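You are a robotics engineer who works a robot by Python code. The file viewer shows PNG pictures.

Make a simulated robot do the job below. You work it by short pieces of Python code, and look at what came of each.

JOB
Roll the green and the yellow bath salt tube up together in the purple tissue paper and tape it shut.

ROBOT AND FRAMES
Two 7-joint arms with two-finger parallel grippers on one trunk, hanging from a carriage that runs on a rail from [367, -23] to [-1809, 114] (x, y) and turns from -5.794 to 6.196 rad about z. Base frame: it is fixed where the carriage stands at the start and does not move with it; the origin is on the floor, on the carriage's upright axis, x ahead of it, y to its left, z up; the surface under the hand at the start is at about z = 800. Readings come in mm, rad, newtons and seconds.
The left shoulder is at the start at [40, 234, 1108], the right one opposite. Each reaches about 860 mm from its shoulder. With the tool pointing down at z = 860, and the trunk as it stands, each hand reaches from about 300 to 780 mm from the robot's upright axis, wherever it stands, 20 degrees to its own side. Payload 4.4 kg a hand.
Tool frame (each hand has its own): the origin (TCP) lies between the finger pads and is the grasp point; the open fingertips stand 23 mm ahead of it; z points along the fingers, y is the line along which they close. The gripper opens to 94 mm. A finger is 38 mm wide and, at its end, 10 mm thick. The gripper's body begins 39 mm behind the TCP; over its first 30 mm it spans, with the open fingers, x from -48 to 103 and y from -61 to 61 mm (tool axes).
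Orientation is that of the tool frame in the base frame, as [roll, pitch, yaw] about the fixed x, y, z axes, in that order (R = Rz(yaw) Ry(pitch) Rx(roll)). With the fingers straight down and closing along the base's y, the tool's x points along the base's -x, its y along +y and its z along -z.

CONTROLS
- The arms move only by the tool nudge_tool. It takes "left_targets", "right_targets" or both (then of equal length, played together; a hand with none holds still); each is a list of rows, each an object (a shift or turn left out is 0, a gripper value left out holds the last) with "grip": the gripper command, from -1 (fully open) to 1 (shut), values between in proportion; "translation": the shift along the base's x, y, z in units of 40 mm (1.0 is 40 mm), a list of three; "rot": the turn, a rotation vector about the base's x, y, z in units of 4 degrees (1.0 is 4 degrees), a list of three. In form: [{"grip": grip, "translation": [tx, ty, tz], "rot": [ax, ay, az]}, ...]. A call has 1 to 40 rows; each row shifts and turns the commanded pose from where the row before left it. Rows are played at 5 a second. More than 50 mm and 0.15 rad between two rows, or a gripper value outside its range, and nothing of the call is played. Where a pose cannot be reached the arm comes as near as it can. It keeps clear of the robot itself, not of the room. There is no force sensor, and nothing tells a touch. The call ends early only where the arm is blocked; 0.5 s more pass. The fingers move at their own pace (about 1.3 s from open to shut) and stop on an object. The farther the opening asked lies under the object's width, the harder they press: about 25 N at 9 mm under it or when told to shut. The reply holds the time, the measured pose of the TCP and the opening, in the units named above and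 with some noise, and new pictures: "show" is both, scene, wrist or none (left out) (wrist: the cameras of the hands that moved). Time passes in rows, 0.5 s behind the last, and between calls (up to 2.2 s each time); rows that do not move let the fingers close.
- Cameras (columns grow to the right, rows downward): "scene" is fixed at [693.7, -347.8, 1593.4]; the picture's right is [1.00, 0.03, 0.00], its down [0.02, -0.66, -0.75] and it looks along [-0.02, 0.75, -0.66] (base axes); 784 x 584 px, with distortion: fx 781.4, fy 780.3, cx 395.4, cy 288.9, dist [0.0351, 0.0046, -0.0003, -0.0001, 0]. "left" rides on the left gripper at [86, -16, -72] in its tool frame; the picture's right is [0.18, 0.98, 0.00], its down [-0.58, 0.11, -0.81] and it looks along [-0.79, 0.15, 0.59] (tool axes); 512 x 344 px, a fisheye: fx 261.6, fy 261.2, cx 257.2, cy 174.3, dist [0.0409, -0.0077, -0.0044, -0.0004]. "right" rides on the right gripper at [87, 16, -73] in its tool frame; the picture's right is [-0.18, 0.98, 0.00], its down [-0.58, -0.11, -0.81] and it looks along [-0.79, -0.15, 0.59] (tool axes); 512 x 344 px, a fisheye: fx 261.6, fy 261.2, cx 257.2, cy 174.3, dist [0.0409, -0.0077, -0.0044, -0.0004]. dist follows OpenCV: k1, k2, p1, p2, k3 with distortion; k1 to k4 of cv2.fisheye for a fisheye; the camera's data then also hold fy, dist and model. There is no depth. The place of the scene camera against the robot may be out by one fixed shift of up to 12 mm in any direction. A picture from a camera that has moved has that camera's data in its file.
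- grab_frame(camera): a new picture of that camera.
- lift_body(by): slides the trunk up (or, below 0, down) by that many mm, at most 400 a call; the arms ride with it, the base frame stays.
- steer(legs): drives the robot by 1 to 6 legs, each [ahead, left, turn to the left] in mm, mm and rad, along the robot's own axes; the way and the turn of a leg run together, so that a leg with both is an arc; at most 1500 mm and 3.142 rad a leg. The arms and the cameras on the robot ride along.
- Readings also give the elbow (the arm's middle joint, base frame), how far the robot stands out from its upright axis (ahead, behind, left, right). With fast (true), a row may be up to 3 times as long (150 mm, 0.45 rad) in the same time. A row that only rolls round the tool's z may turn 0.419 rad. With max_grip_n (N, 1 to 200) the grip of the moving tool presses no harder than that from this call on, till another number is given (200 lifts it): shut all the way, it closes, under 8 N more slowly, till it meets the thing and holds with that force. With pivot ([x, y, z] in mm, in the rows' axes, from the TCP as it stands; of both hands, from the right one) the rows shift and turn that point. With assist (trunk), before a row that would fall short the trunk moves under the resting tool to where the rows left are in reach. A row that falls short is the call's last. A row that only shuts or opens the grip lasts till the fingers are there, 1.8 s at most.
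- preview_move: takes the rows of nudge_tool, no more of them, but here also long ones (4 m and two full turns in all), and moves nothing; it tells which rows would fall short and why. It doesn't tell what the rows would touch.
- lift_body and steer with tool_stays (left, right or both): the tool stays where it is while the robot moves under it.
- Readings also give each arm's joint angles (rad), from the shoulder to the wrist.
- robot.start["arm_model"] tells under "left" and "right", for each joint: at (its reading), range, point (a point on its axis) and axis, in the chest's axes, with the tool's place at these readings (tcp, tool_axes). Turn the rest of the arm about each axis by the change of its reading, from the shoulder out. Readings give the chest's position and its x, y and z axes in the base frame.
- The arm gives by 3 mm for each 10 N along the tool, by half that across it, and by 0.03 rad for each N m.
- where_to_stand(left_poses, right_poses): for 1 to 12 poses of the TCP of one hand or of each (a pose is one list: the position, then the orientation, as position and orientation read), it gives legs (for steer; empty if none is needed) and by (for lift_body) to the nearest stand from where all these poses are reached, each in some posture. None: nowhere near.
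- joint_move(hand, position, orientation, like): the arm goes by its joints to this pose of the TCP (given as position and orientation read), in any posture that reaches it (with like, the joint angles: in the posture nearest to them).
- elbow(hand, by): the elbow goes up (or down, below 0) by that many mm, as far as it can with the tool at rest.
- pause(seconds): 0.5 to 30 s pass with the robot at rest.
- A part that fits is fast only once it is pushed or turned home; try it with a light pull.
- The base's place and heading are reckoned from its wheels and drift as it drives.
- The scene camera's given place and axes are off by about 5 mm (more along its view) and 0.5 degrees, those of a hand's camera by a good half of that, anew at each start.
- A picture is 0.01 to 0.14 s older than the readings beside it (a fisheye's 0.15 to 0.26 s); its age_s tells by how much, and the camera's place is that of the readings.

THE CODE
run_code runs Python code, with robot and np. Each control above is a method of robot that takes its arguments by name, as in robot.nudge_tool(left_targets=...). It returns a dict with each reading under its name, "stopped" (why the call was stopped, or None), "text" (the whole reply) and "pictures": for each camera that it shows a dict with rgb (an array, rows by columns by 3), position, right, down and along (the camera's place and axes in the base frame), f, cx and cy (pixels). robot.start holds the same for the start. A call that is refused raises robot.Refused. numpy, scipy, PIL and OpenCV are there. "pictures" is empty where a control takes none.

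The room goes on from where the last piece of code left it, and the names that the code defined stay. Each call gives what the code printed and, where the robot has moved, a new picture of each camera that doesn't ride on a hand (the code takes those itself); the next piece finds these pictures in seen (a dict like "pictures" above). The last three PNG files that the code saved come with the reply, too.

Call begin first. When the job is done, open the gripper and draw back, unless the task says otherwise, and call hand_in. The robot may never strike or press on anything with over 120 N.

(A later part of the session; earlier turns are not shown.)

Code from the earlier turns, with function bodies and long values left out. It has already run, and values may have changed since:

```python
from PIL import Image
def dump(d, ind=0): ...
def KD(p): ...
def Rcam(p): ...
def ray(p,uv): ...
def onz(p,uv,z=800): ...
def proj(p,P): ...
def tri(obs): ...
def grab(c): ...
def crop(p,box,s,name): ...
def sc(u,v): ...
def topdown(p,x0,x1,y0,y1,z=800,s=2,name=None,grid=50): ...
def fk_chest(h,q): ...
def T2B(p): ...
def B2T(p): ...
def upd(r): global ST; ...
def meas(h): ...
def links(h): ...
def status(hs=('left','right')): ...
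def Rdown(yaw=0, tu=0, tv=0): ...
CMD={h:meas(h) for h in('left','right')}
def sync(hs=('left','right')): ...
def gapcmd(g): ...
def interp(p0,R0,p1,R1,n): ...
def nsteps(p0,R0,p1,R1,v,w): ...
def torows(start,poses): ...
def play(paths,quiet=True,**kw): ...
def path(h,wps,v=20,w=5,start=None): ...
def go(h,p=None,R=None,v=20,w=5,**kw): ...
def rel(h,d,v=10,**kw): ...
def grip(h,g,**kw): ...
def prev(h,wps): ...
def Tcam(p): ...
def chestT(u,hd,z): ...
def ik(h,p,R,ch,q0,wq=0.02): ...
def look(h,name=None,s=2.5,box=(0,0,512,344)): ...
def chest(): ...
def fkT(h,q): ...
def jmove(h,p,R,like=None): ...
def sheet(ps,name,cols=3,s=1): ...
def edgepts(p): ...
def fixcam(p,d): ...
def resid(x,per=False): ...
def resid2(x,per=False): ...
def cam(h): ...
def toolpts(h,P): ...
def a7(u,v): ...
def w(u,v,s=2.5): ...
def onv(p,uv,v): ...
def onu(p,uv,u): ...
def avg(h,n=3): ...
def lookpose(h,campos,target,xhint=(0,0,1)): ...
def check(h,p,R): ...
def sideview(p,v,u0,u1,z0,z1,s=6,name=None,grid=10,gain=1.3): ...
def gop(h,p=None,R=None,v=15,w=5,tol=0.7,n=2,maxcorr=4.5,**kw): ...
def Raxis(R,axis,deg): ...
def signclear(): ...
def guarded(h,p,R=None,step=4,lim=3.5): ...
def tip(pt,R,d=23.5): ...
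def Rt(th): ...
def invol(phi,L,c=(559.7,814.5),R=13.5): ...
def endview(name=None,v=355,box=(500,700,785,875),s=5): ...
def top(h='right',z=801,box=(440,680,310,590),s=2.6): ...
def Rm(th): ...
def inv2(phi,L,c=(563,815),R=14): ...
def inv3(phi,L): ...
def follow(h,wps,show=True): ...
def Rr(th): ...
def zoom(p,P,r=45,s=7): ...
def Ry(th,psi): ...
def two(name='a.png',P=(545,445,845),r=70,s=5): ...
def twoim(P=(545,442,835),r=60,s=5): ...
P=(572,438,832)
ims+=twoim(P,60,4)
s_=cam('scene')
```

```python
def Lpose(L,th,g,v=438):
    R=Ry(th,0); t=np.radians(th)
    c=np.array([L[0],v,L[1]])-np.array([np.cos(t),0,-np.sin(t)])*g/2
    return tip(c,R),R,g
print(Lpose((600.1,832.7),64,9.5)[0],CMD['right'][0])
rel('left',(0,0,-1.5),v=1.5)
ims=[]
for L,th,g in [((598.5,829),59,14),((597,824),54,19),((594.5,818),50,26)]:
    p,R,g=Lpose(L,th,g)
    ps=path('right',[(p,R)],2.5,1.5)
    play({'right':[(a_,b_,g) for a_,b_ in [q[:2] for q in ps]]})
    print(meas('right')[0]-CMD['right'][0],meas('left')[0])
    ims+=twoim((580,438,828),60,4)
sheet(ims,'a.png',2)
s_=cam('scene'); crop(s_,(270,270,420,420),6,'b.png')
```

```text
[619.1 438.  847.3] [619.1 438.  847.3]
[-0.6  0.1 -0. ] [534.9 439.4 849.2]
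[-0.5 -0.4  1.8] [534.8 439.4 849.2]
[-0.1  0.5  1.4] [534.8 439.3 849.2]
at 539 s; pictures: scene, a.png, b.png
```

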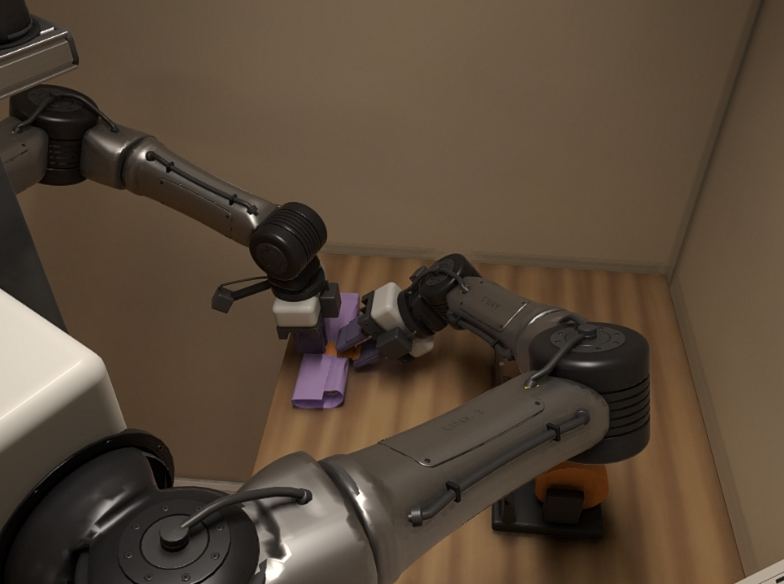

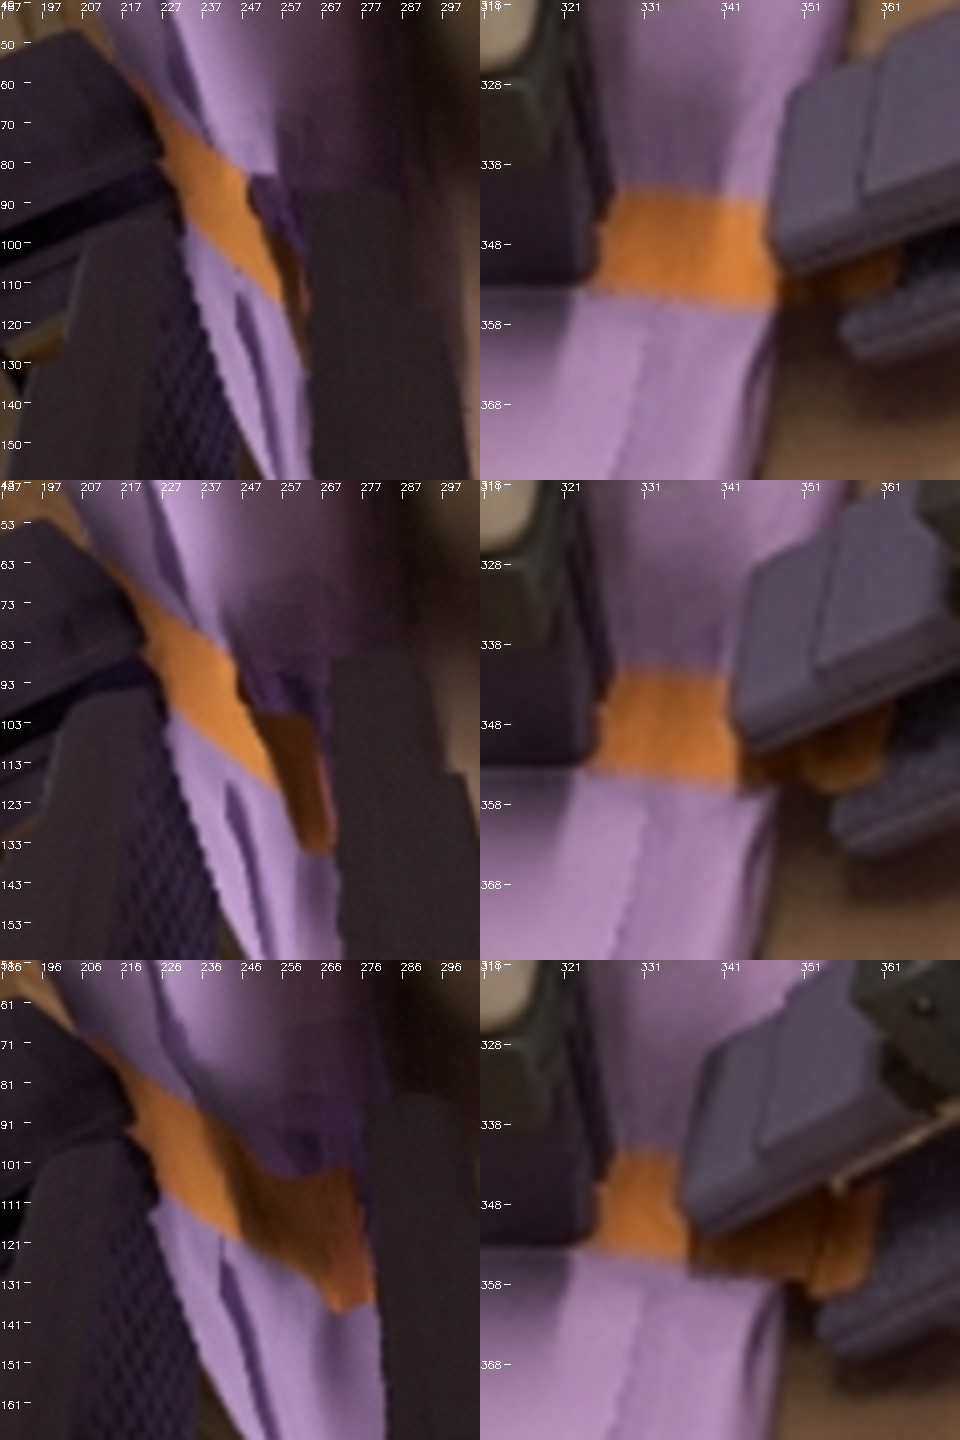

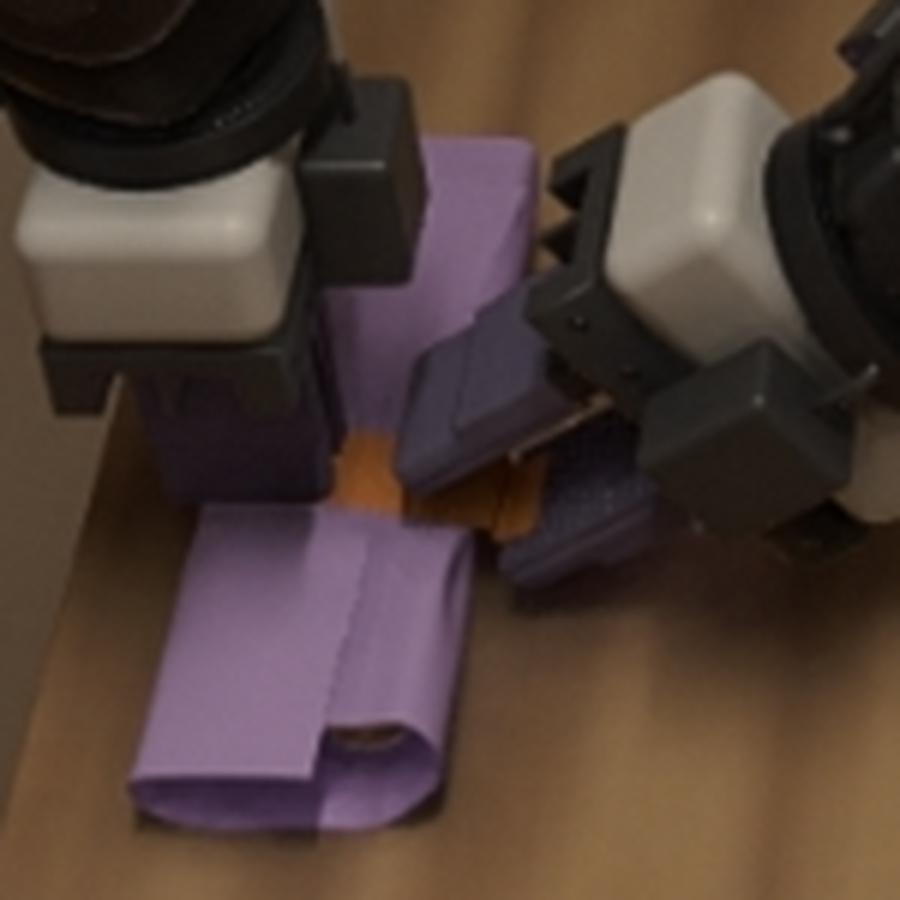

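```python
ims=[]
for L,th,g in [((597.5,815),46,26),((601,814),42,26),((605,814),39,26)]:
    p,R,g=Lpose(L,th,g)
    ps=path('right',[(p,R)],2.5,1.5)
    play({'right':[(a_,b_,g) for a_,b_ in [q[:2] for q in ps]]})
    print(meas('right')[0]-CMD['right'][0],meas('left')[0])
    ims+=twoim((585,438,826),60,4)
sheet(ims,'a.png',2)
s_=cam('scene'); crop(s_,(270,270,420,420),6,'b.png')
```

```text
[-1.3  1.1  0. ] [534.8 439.4 849.2]
[-0.2  0.1  0.6] [535.  439.2 849.2]
[0.1 0.3 0.2] [535.2 439.2 849.2]
at 542 s; pictures: scene, a.png, b.png
```

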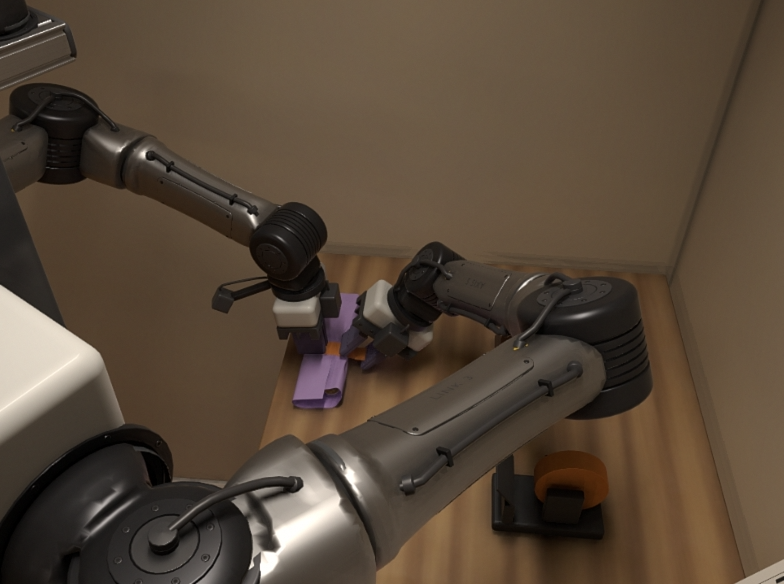

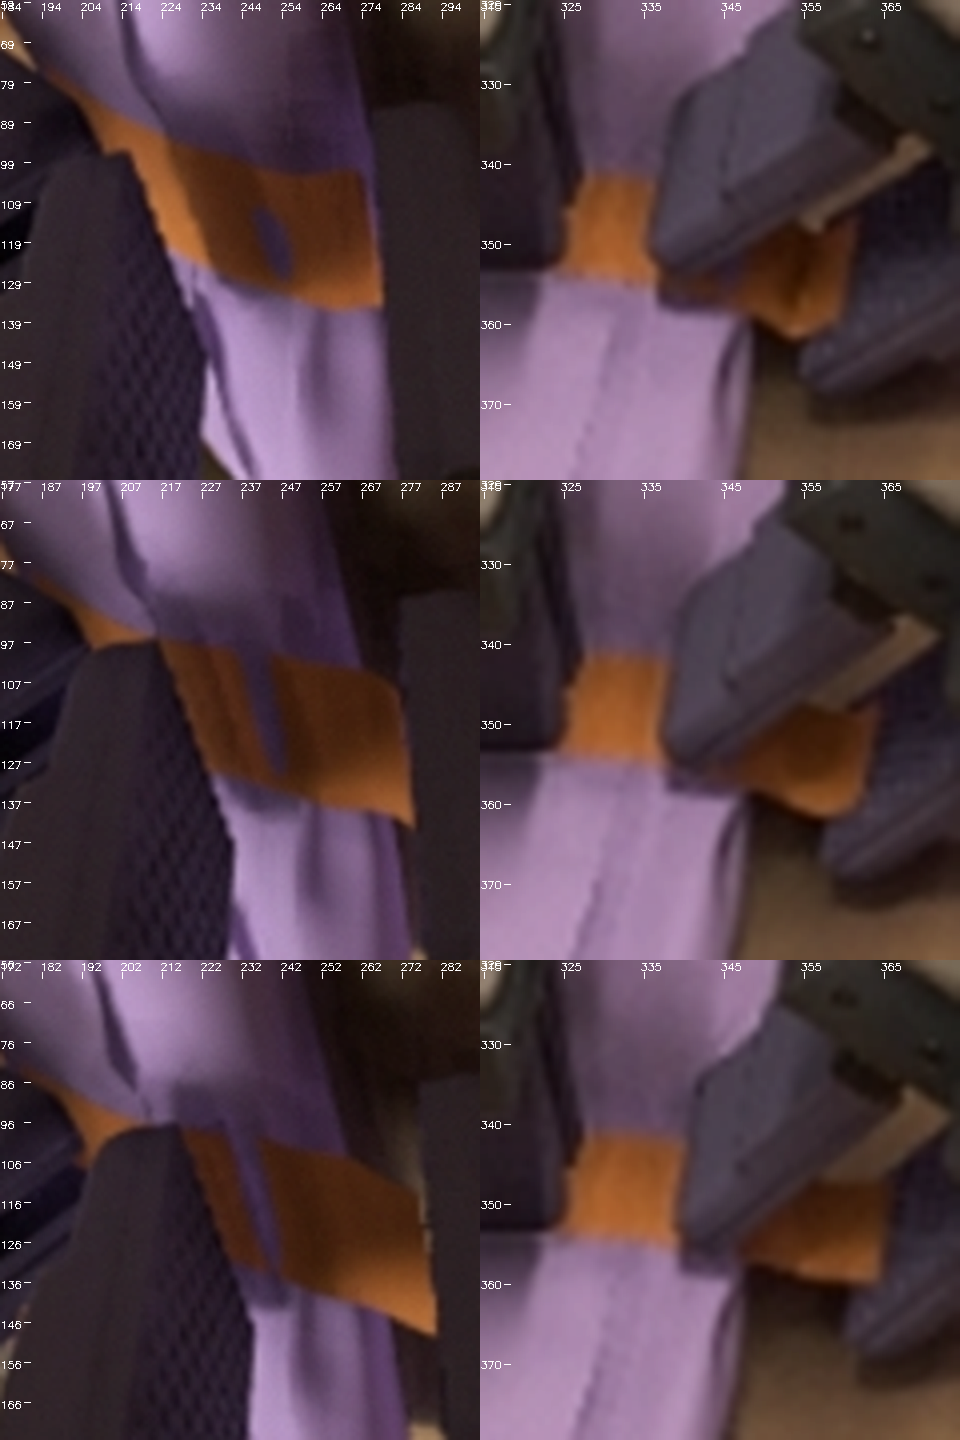

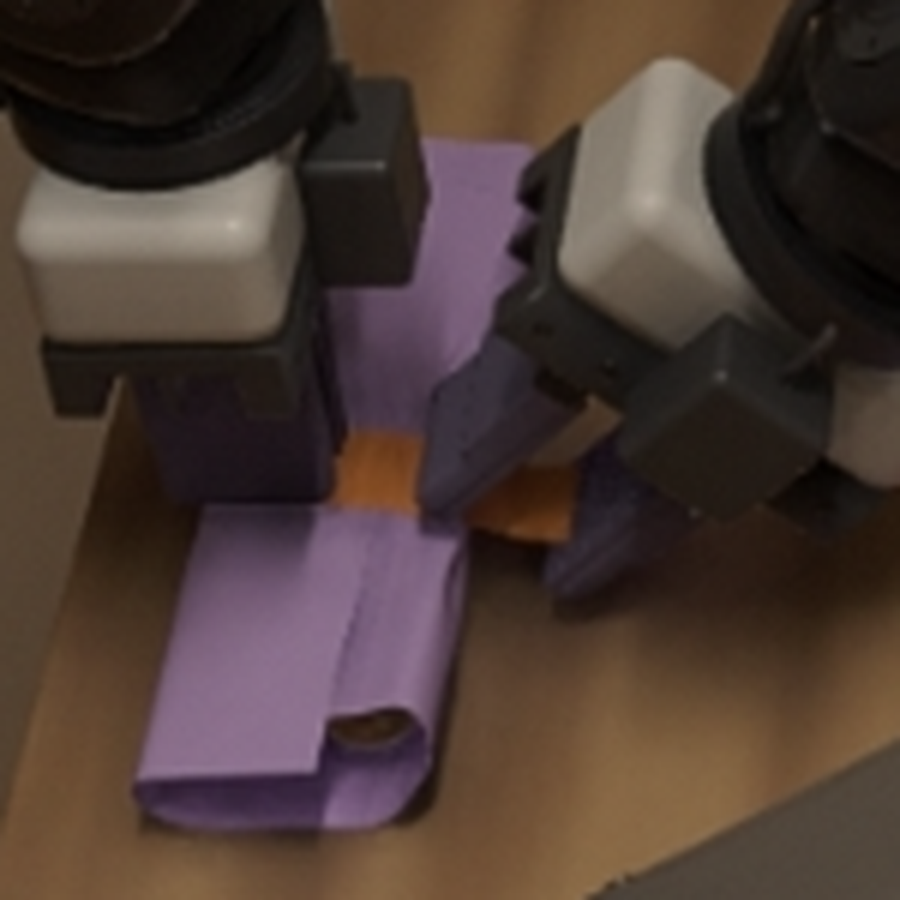

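```python
ims=[]
for L,th,g in [((607.5,813.5),37,26),((610.5,813.5),35,26)]:
    p,R,g=Lpose(L,th,g)
    ps=path('right',[(p,R)],2.5,1.5)
    play({'right':[(a_,b_,g) for a_,b_ in [q[:2] for q in ps]]})
    print(meas('right')[0]-CMD['right'][0],meas('left')[0])
    ims+=twoim((590,438,826),60,4)
sheet(ims,'a.png',2)
s_=cam('scene'); crop(s_,(270,270,420,420),6,'b.png')
```

```text
[-0.7 -0.8  1.7] [535.2 439.2 849.2]
[-0.5 -0.8  1.6] [535.2 439.1 849.3]
at 545 s; pictures: scene, a.png, b.png
```

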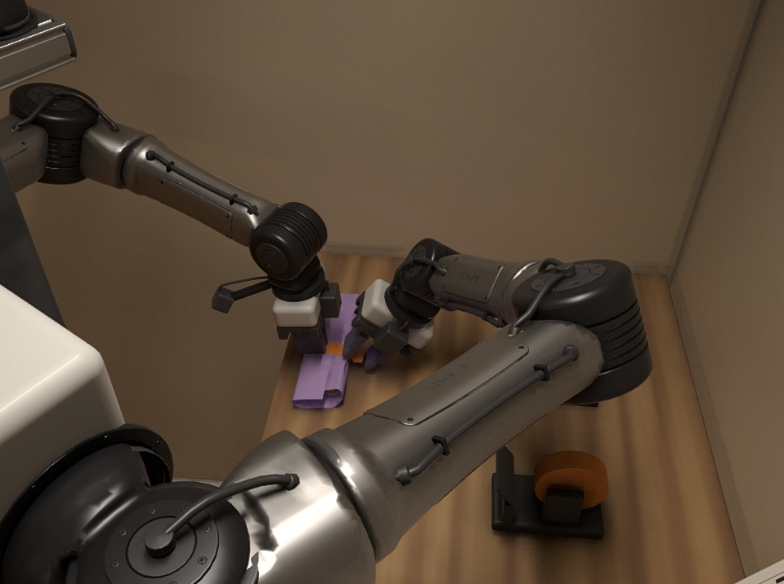

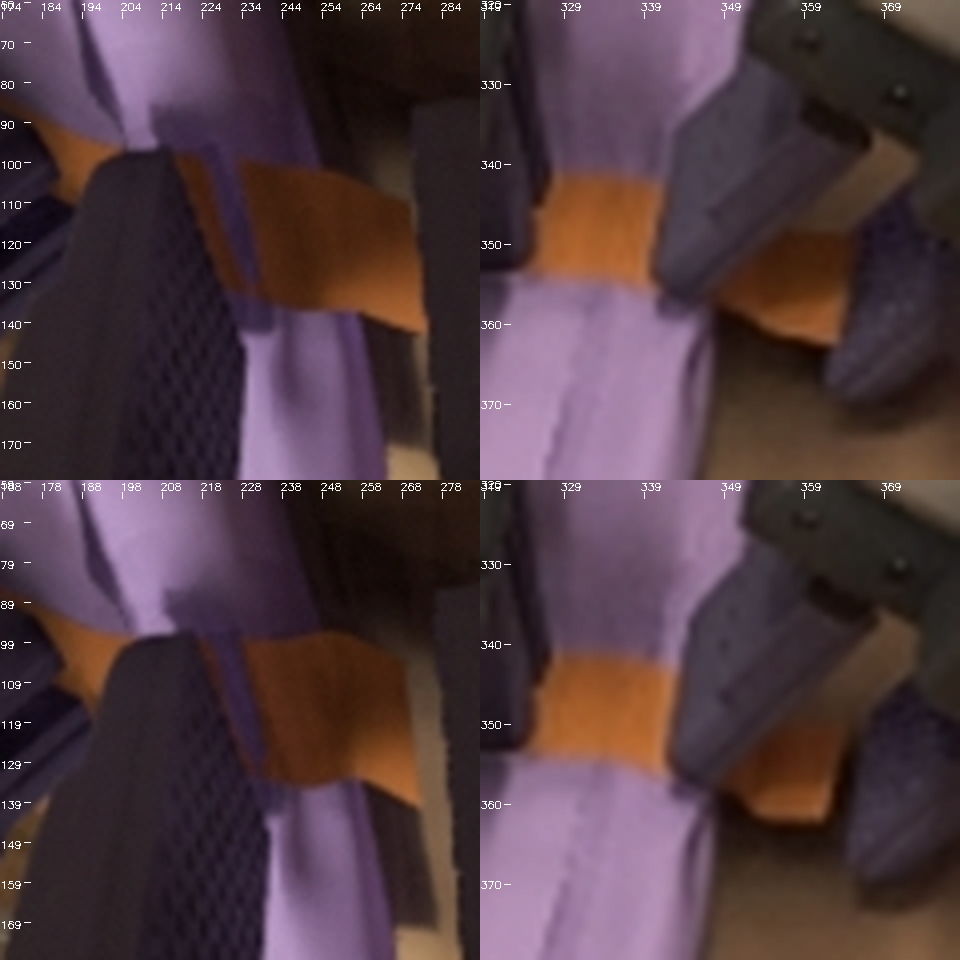

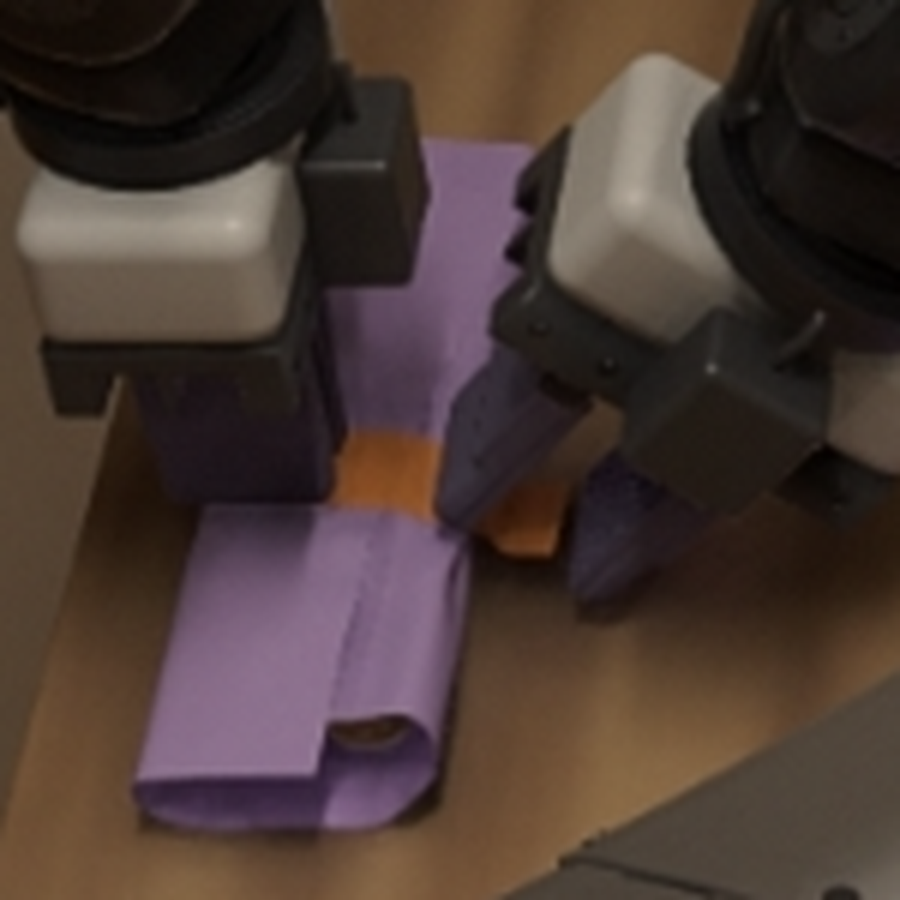

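```python
rel('right',(12,0,22),v=5)
b1=look('right','a.png',2.5)
s_=cam('scene'); crop(s_,(270,270,420,420),6,'b.png')
print(proj(b1,(585,426,820)))
status()
```

```text
[241.  100.8]
left T [535.2 439.2 849.2] z [0.099, 0.001, -0.995] x [-0.995, 0.001, -0.099] gap 4.7 elbow [ 216.   525.  1089.9] q [1.38, 0.51, -1.76, 1.85, 1.29, -1.26, 0.38]
right T [625.7 438.6 861. ] z [-0.571, 0.006, -0.821] x [0.006, 1.0, 0.003] gap 25.9 elbow [ 838.9  174.7 1152.1] q [1.59, 0.31, -2.09, 1.43, -0.77, 0.85, 0.12]
t 546.8 base [347.6, -22.1, 0.956] chest [349.5, -22.3, 1162.4] stopped None
at 547 s; pictures: scene, a.png, b.png
```

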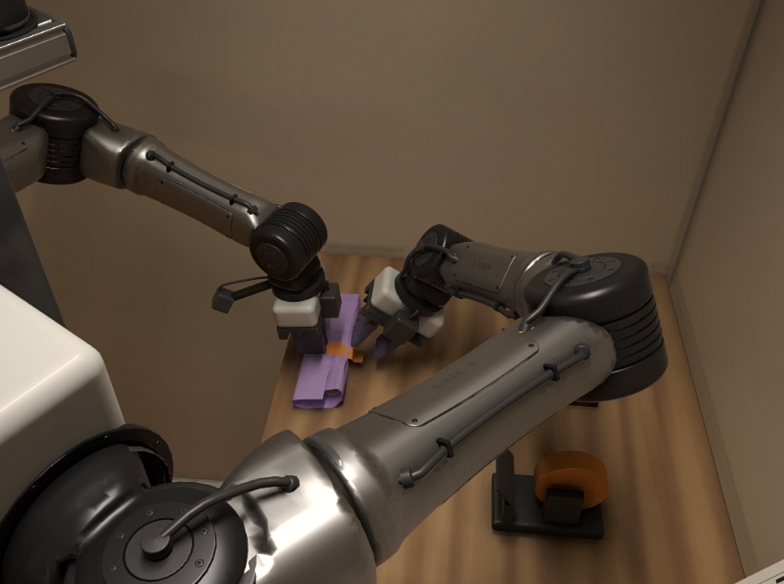

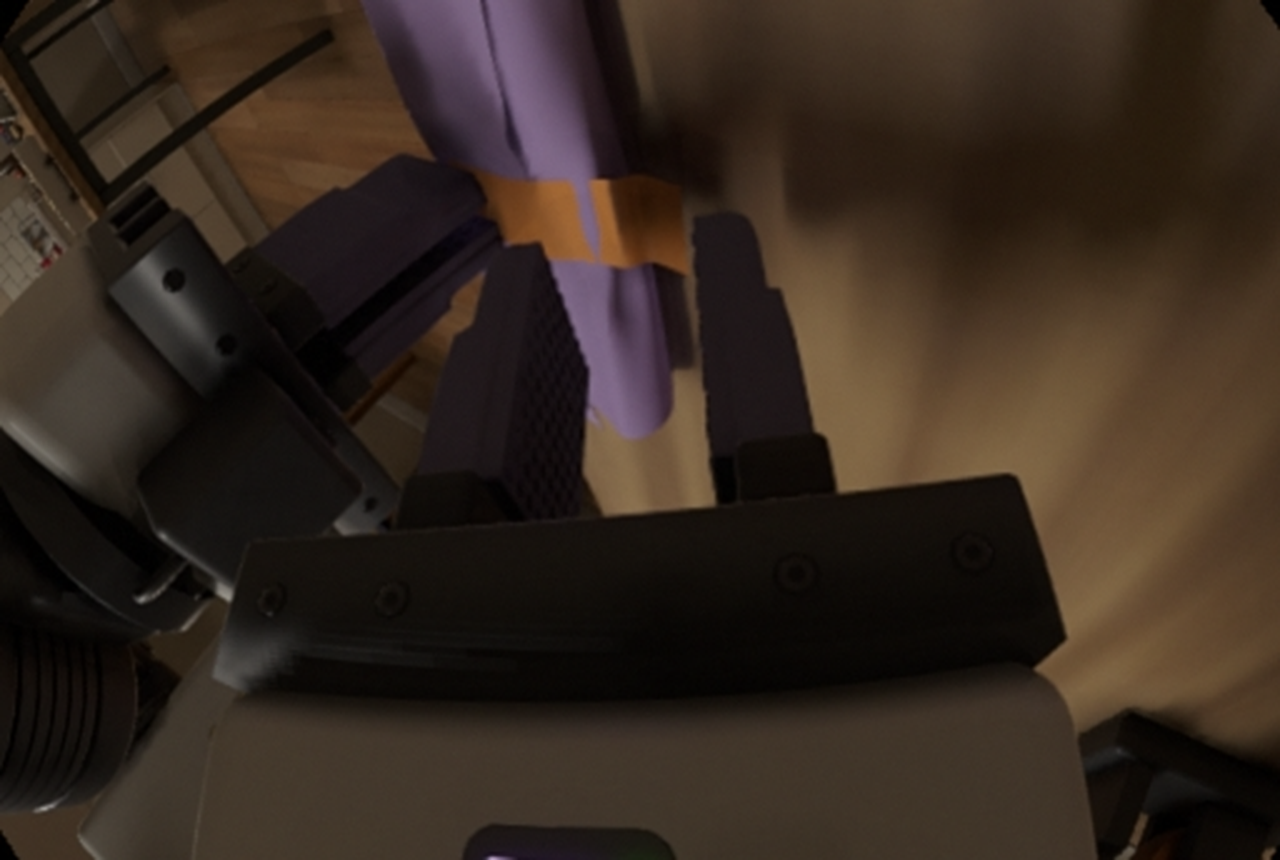

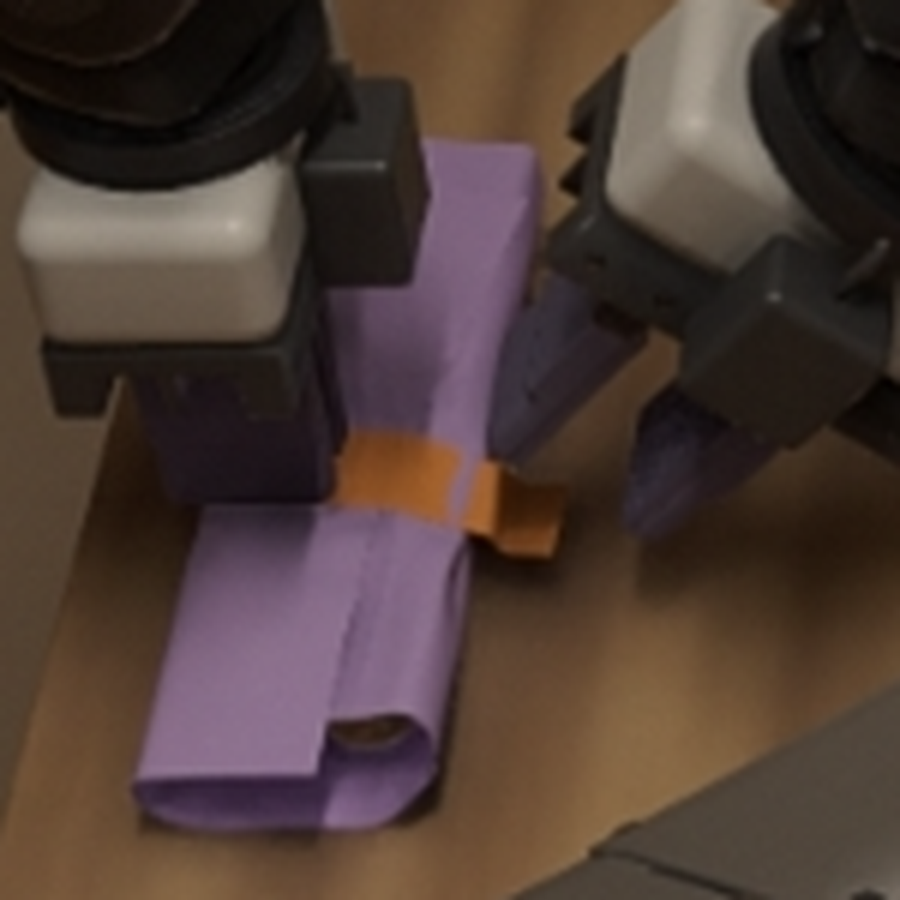

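```python
i1=sideview(b1,450,520,630,790,860,6,'t.png'); i1=np.array(Image.open('t.png'))
i2=sideview(b1,426,520,630,790,860,6,'t.png'); i2=np.array(Image.open('t.png'))
i3=sideview(s_,450,520,630,790,860,6,'t.png'); i3=np.array(Image.open('t.png'))
i4=sideview(s_,426,520,630,790,860,6,'t.png'); i4=np.array(Image.open('t.png'))
sheet([np.clip(x*1.3,0,255).astype(np.uint8) for x in (i1,i2,i3,i4)],'a.png',2)
import os; os.remove('t.png')
```

```text
at 547 s; pictures: a.png
```

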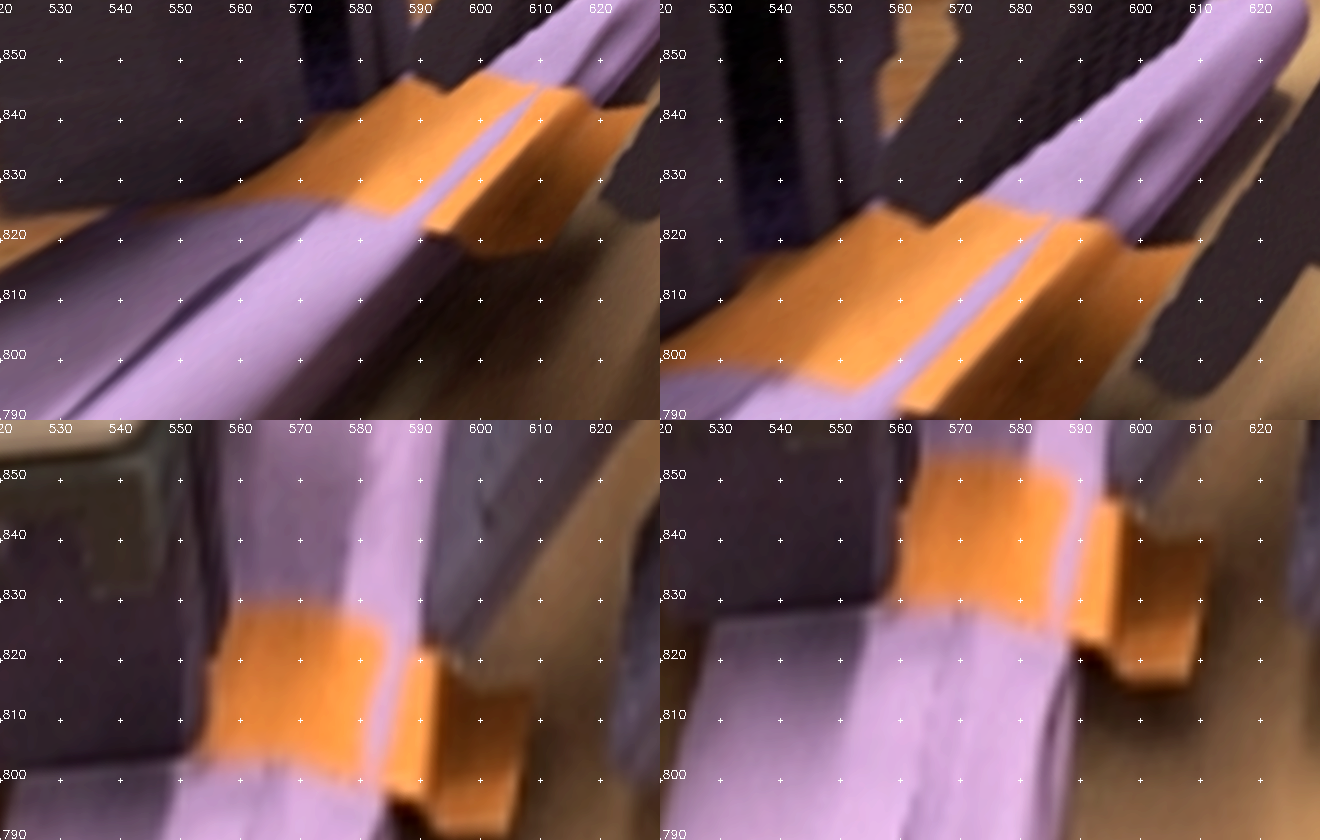

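```python
ims=[]
for dz in (5,6):
    rel('left',(0,0,dz),v=2)
    ims+=twoim((565,438,826),70,4)
sheet(ims,'a.png',2)
look('left','b.png',2.5)
status()
```

```text
left T [537.7 437.6 859.1] z [0.099, 0.001, -0.995] x [-0.995, -0.003, -0.099] gap 4.7 elbow [ 216.2  523.3 1094.3] q [1.39, 0.51, -1.75, 1.86, 1.3, -1.27, 0.38]
right T [625.7 438.6 860.9] z [-0.571, 0.006, -0.821] x [0.006, 1.0, 0.003] gap 25.9 elbow [ 838.9  174.7 1152.1] q [1.59, 0.31, -2.09, 1.43, -0.77, 0.85, 0.12]
t 548.6 base [347.6, -22.1, 0.956] chest [349.4, -22.4, 1162.4] stopped None
at 549 s; pictures: scene, a.png, b.png
```

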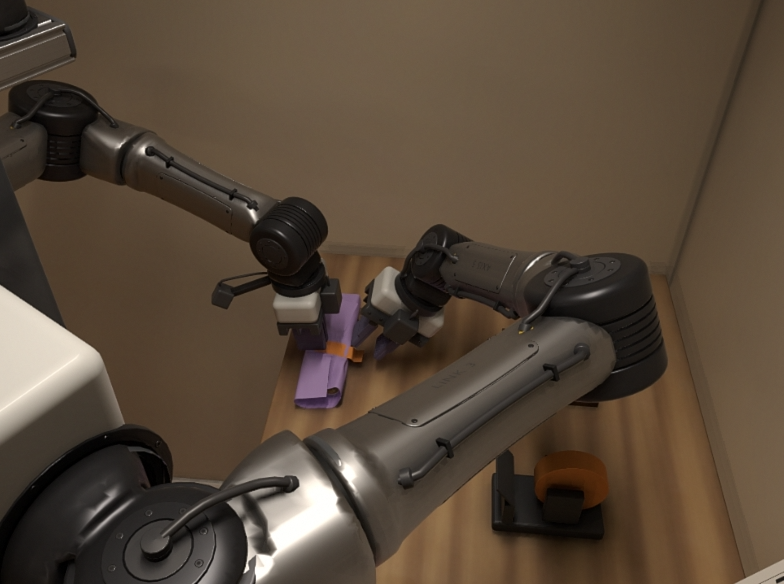

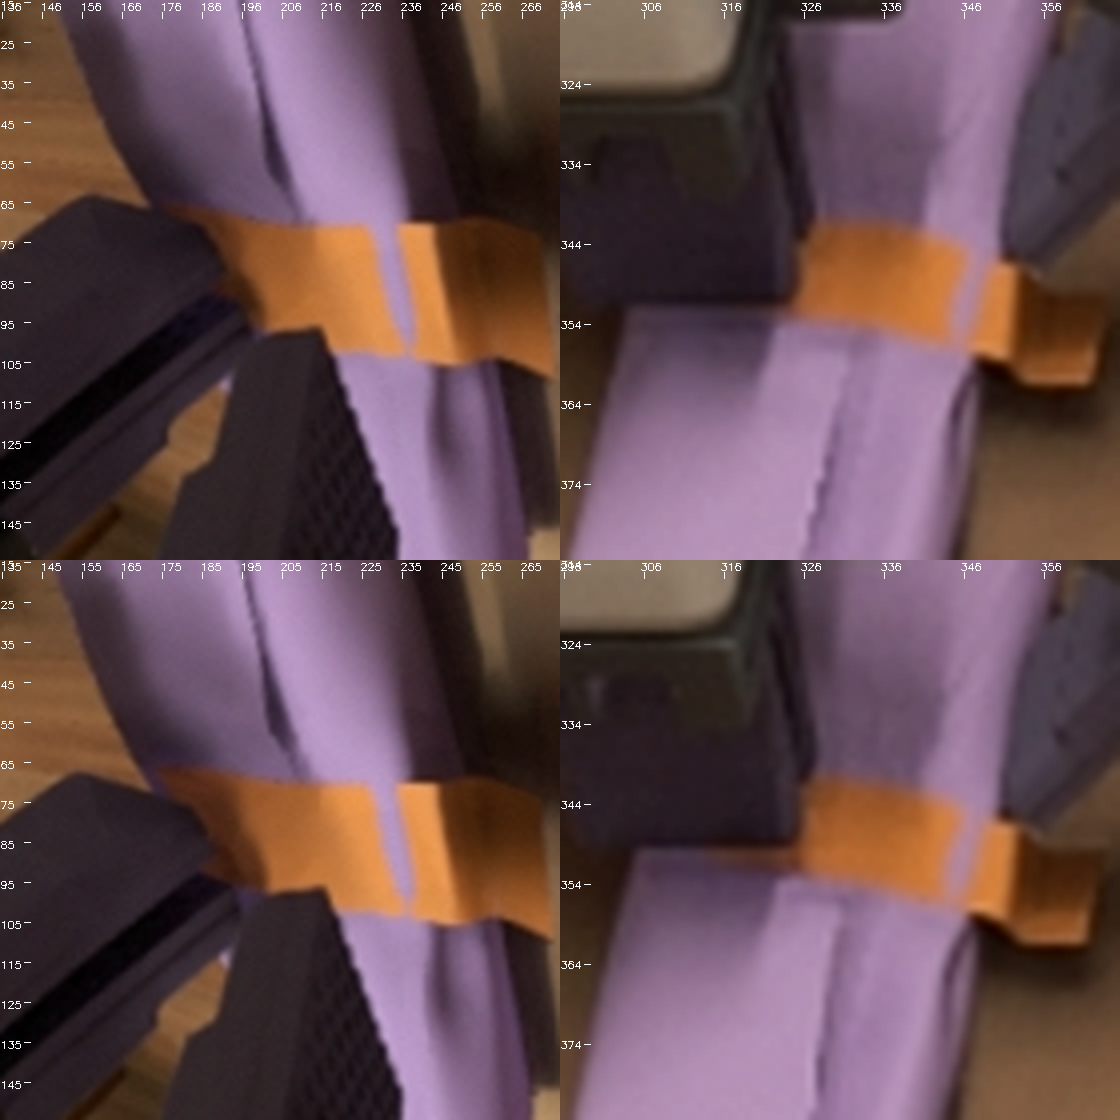

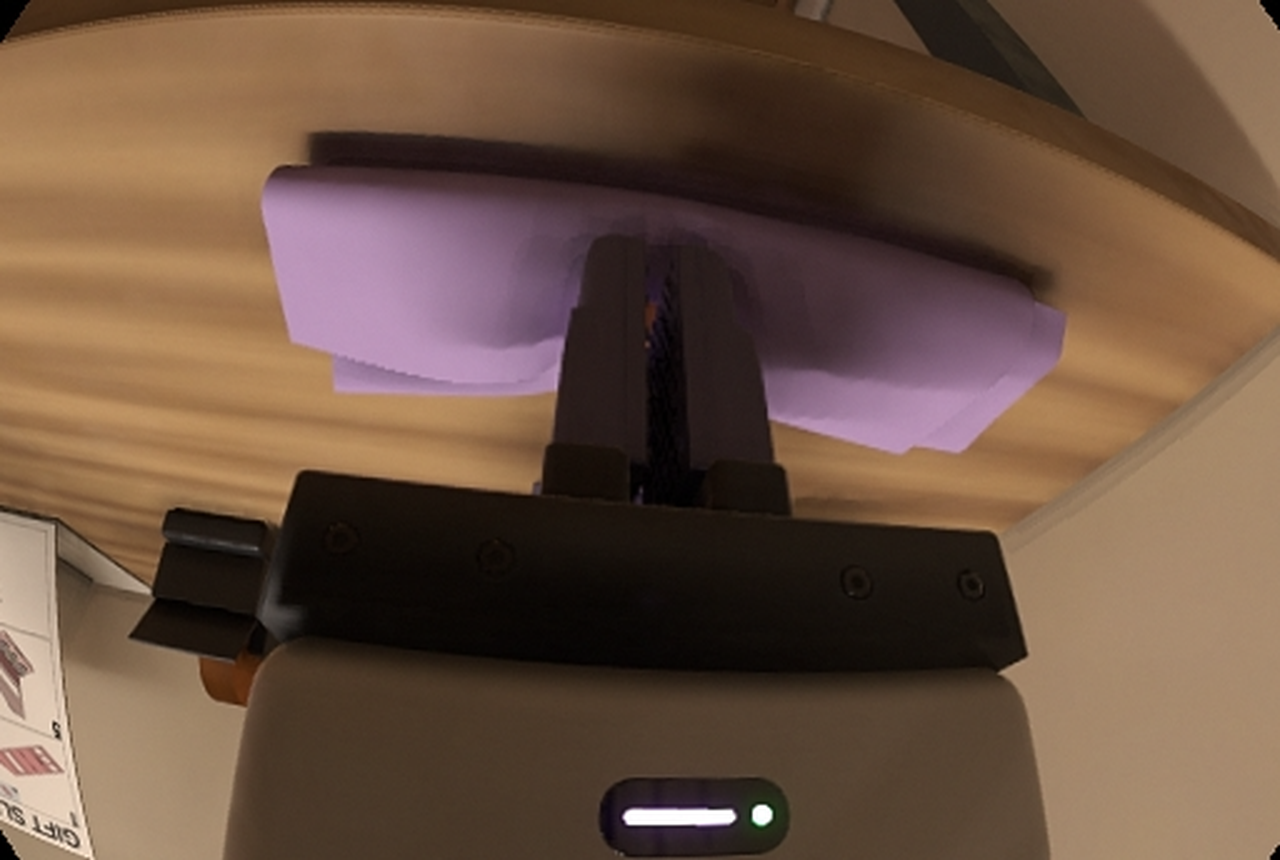

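```python
play({'right':path('right',[(CMD['right'][0]+np.array([45,0,15]),None)],10),'left':path('left',[(CMD['left'][0]+np.array([0,0,45]),None)],10)})
b=look('right'); a=look('left'); s_=cam('scene')
sheet([zoom(b,(565,438,826),60,5),zoom(a,(565,438,826),60,5),zoom(s_,(565,438,826),60,5)],'a.png',3)
topdown(s_,490,650,330,580,z=828,s=4,name='b.png',grid=20)
status()
```

```text
left T [536.5 439.5 904. ] z [0.099, -0.001, -0.995] x [-0.995, 0.001, -0.099] gap 4.7 elbow [ 210.6  526.8 1118. ] q [1.45, 0.52, -1.7, 1.9, 1.37, -1.33, 0.38]
right T [671.6 437.1 878.4] z [-0.571, 0.006, -0.821] x [0.006, 1.0, 0.003] gap 25.9 elbow [ 856.2  159.4 1154.3] q [1.6, 0.38, -2.07, 1.39, -0.75, 0.95, 0.05]
t 550.1 base [347.6, -22.1, 0.956] chest [349.3, -22.4, 1162.4] stopped None
at 550 s; pictures: scene, a.png, b.png
```

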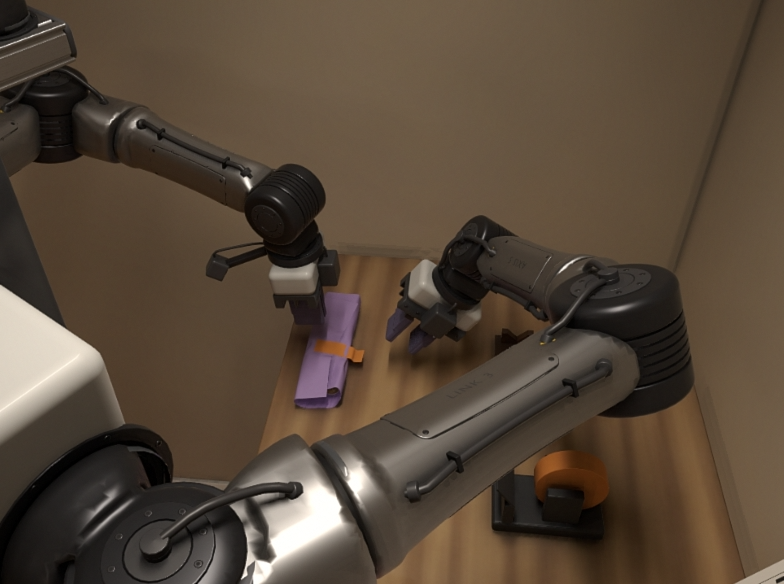

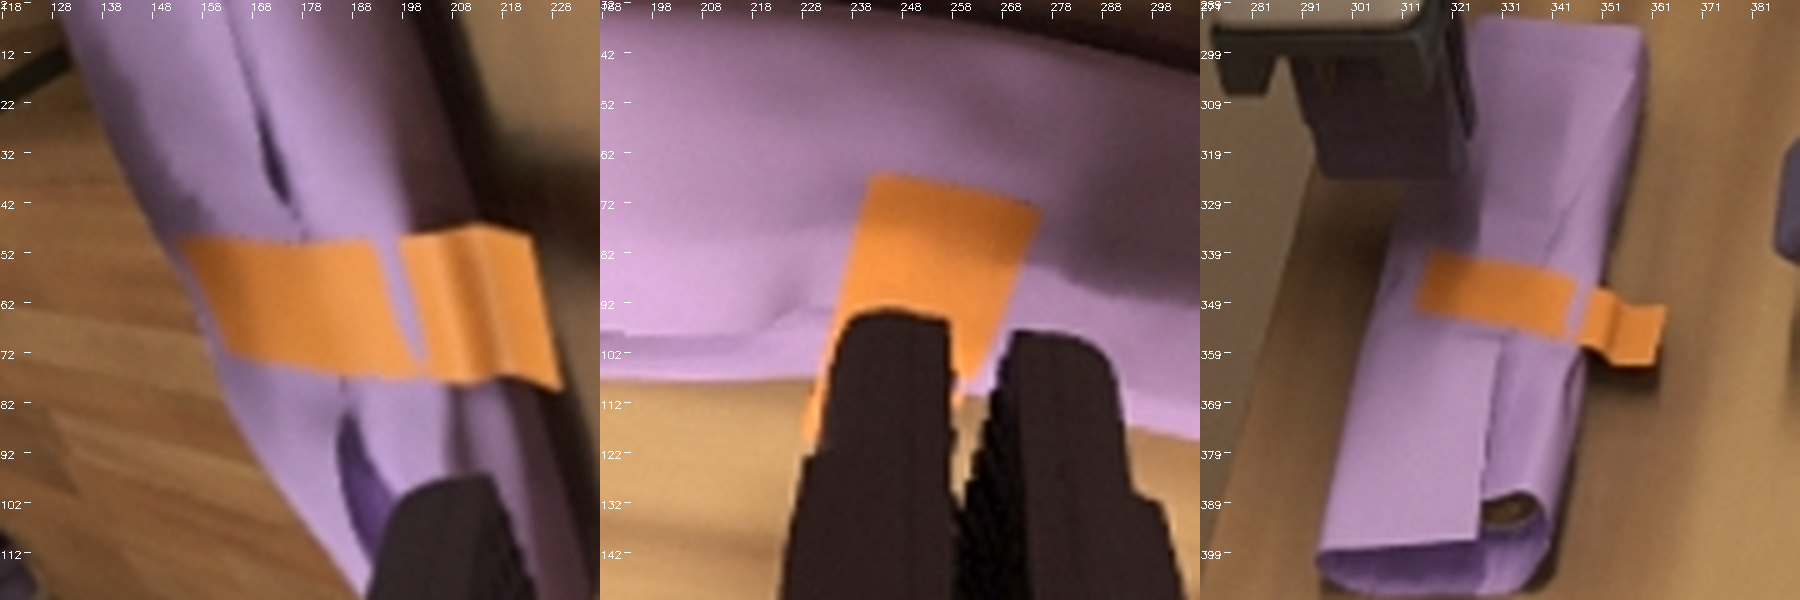

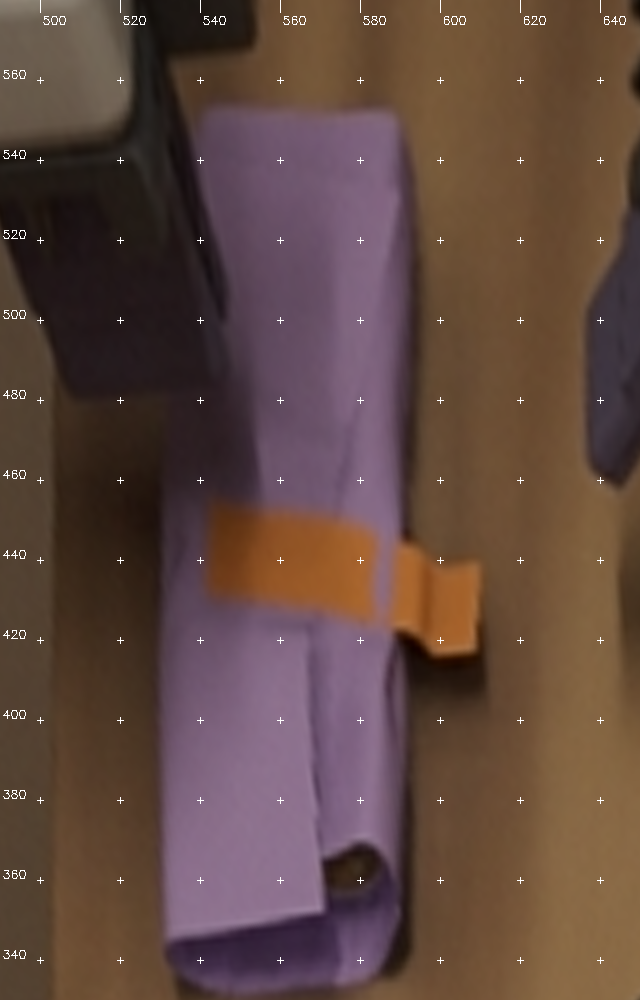

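```python
R0=Rdown(0,0,0)
gop('left',tip((574,438,842),R0),R0,v=12)
print(meas('left')[0],CMD['left'][0])
off=CMD['left'][0]-meas('left')[0]
for z in (834,830,827,824.5):
    go('left',tip((574,438,z),R0)+off,R0,v=2)
    print(z,toolpts('left',[[0,0,23.5]])[0])
robot.pause(seconds=1.0)
sheet(twoim((575,438,826),60,5),'a.png',2)
```

```text
[574.8 435.7 863.4] [574.  438.  865.5]
834 [574.6 440.4 835.1]
830 [574.  439.  829.2]
827 [575.9 440.8 827.7]
824.5 [574.4 440.4 827.6]
at 559 s; pictures: scene, a.png
```

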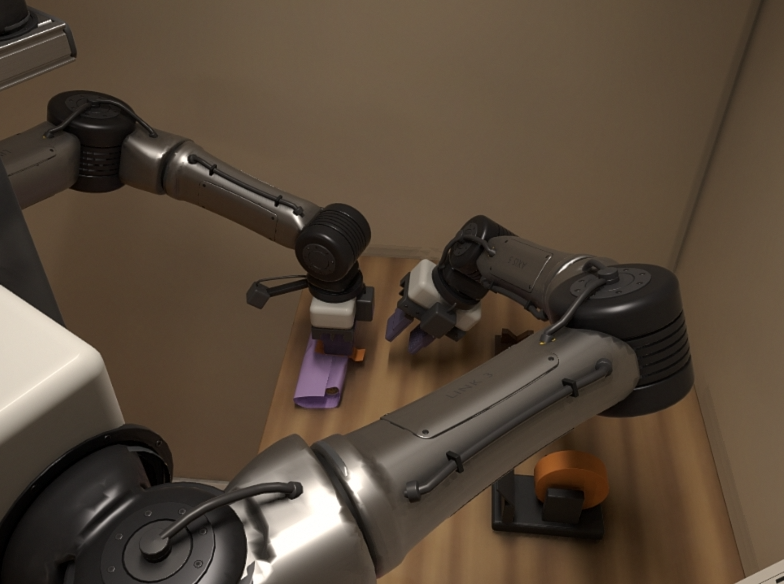

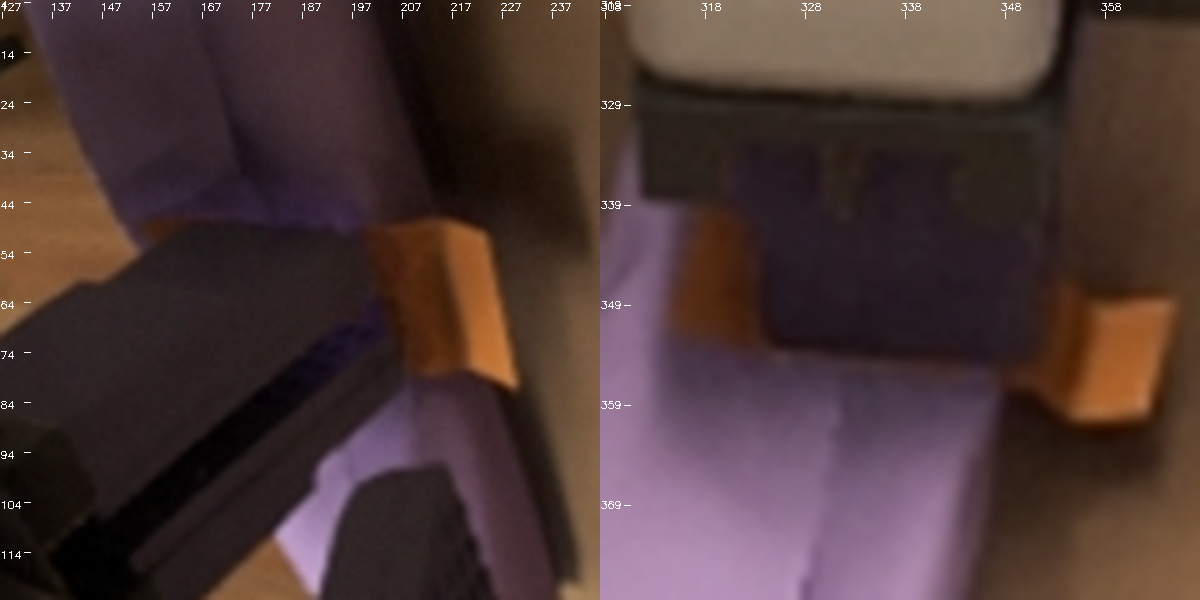

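```python
go('left',tip((574,438,824.3),R0),R0,v=2)
robot.pause(seconds=1.0)
print(toolpts('left',[[0,0,23.5]])[0])
ims=[]
for u in (566,558,550):
    go('left',tip((u,438,824.8),R0),R0,v=2)
    print(u,toolpts('left',[[0,0,23.5]])[0])
    ims+=twoim((570,438,826),60,4)
sheet(ims,'a.png',2)
s_=cam('scene'); crop(s_,(260,270,410,420),6,'b.png')
```

```text
[575.6 438.1 826.9]
566 [567.5 437.2 826.9]
558 [559.5 437.5 826.4]
550 [552.1 437.9 827.1]
at 566 s; pictures: scene, a.png, b.png
```

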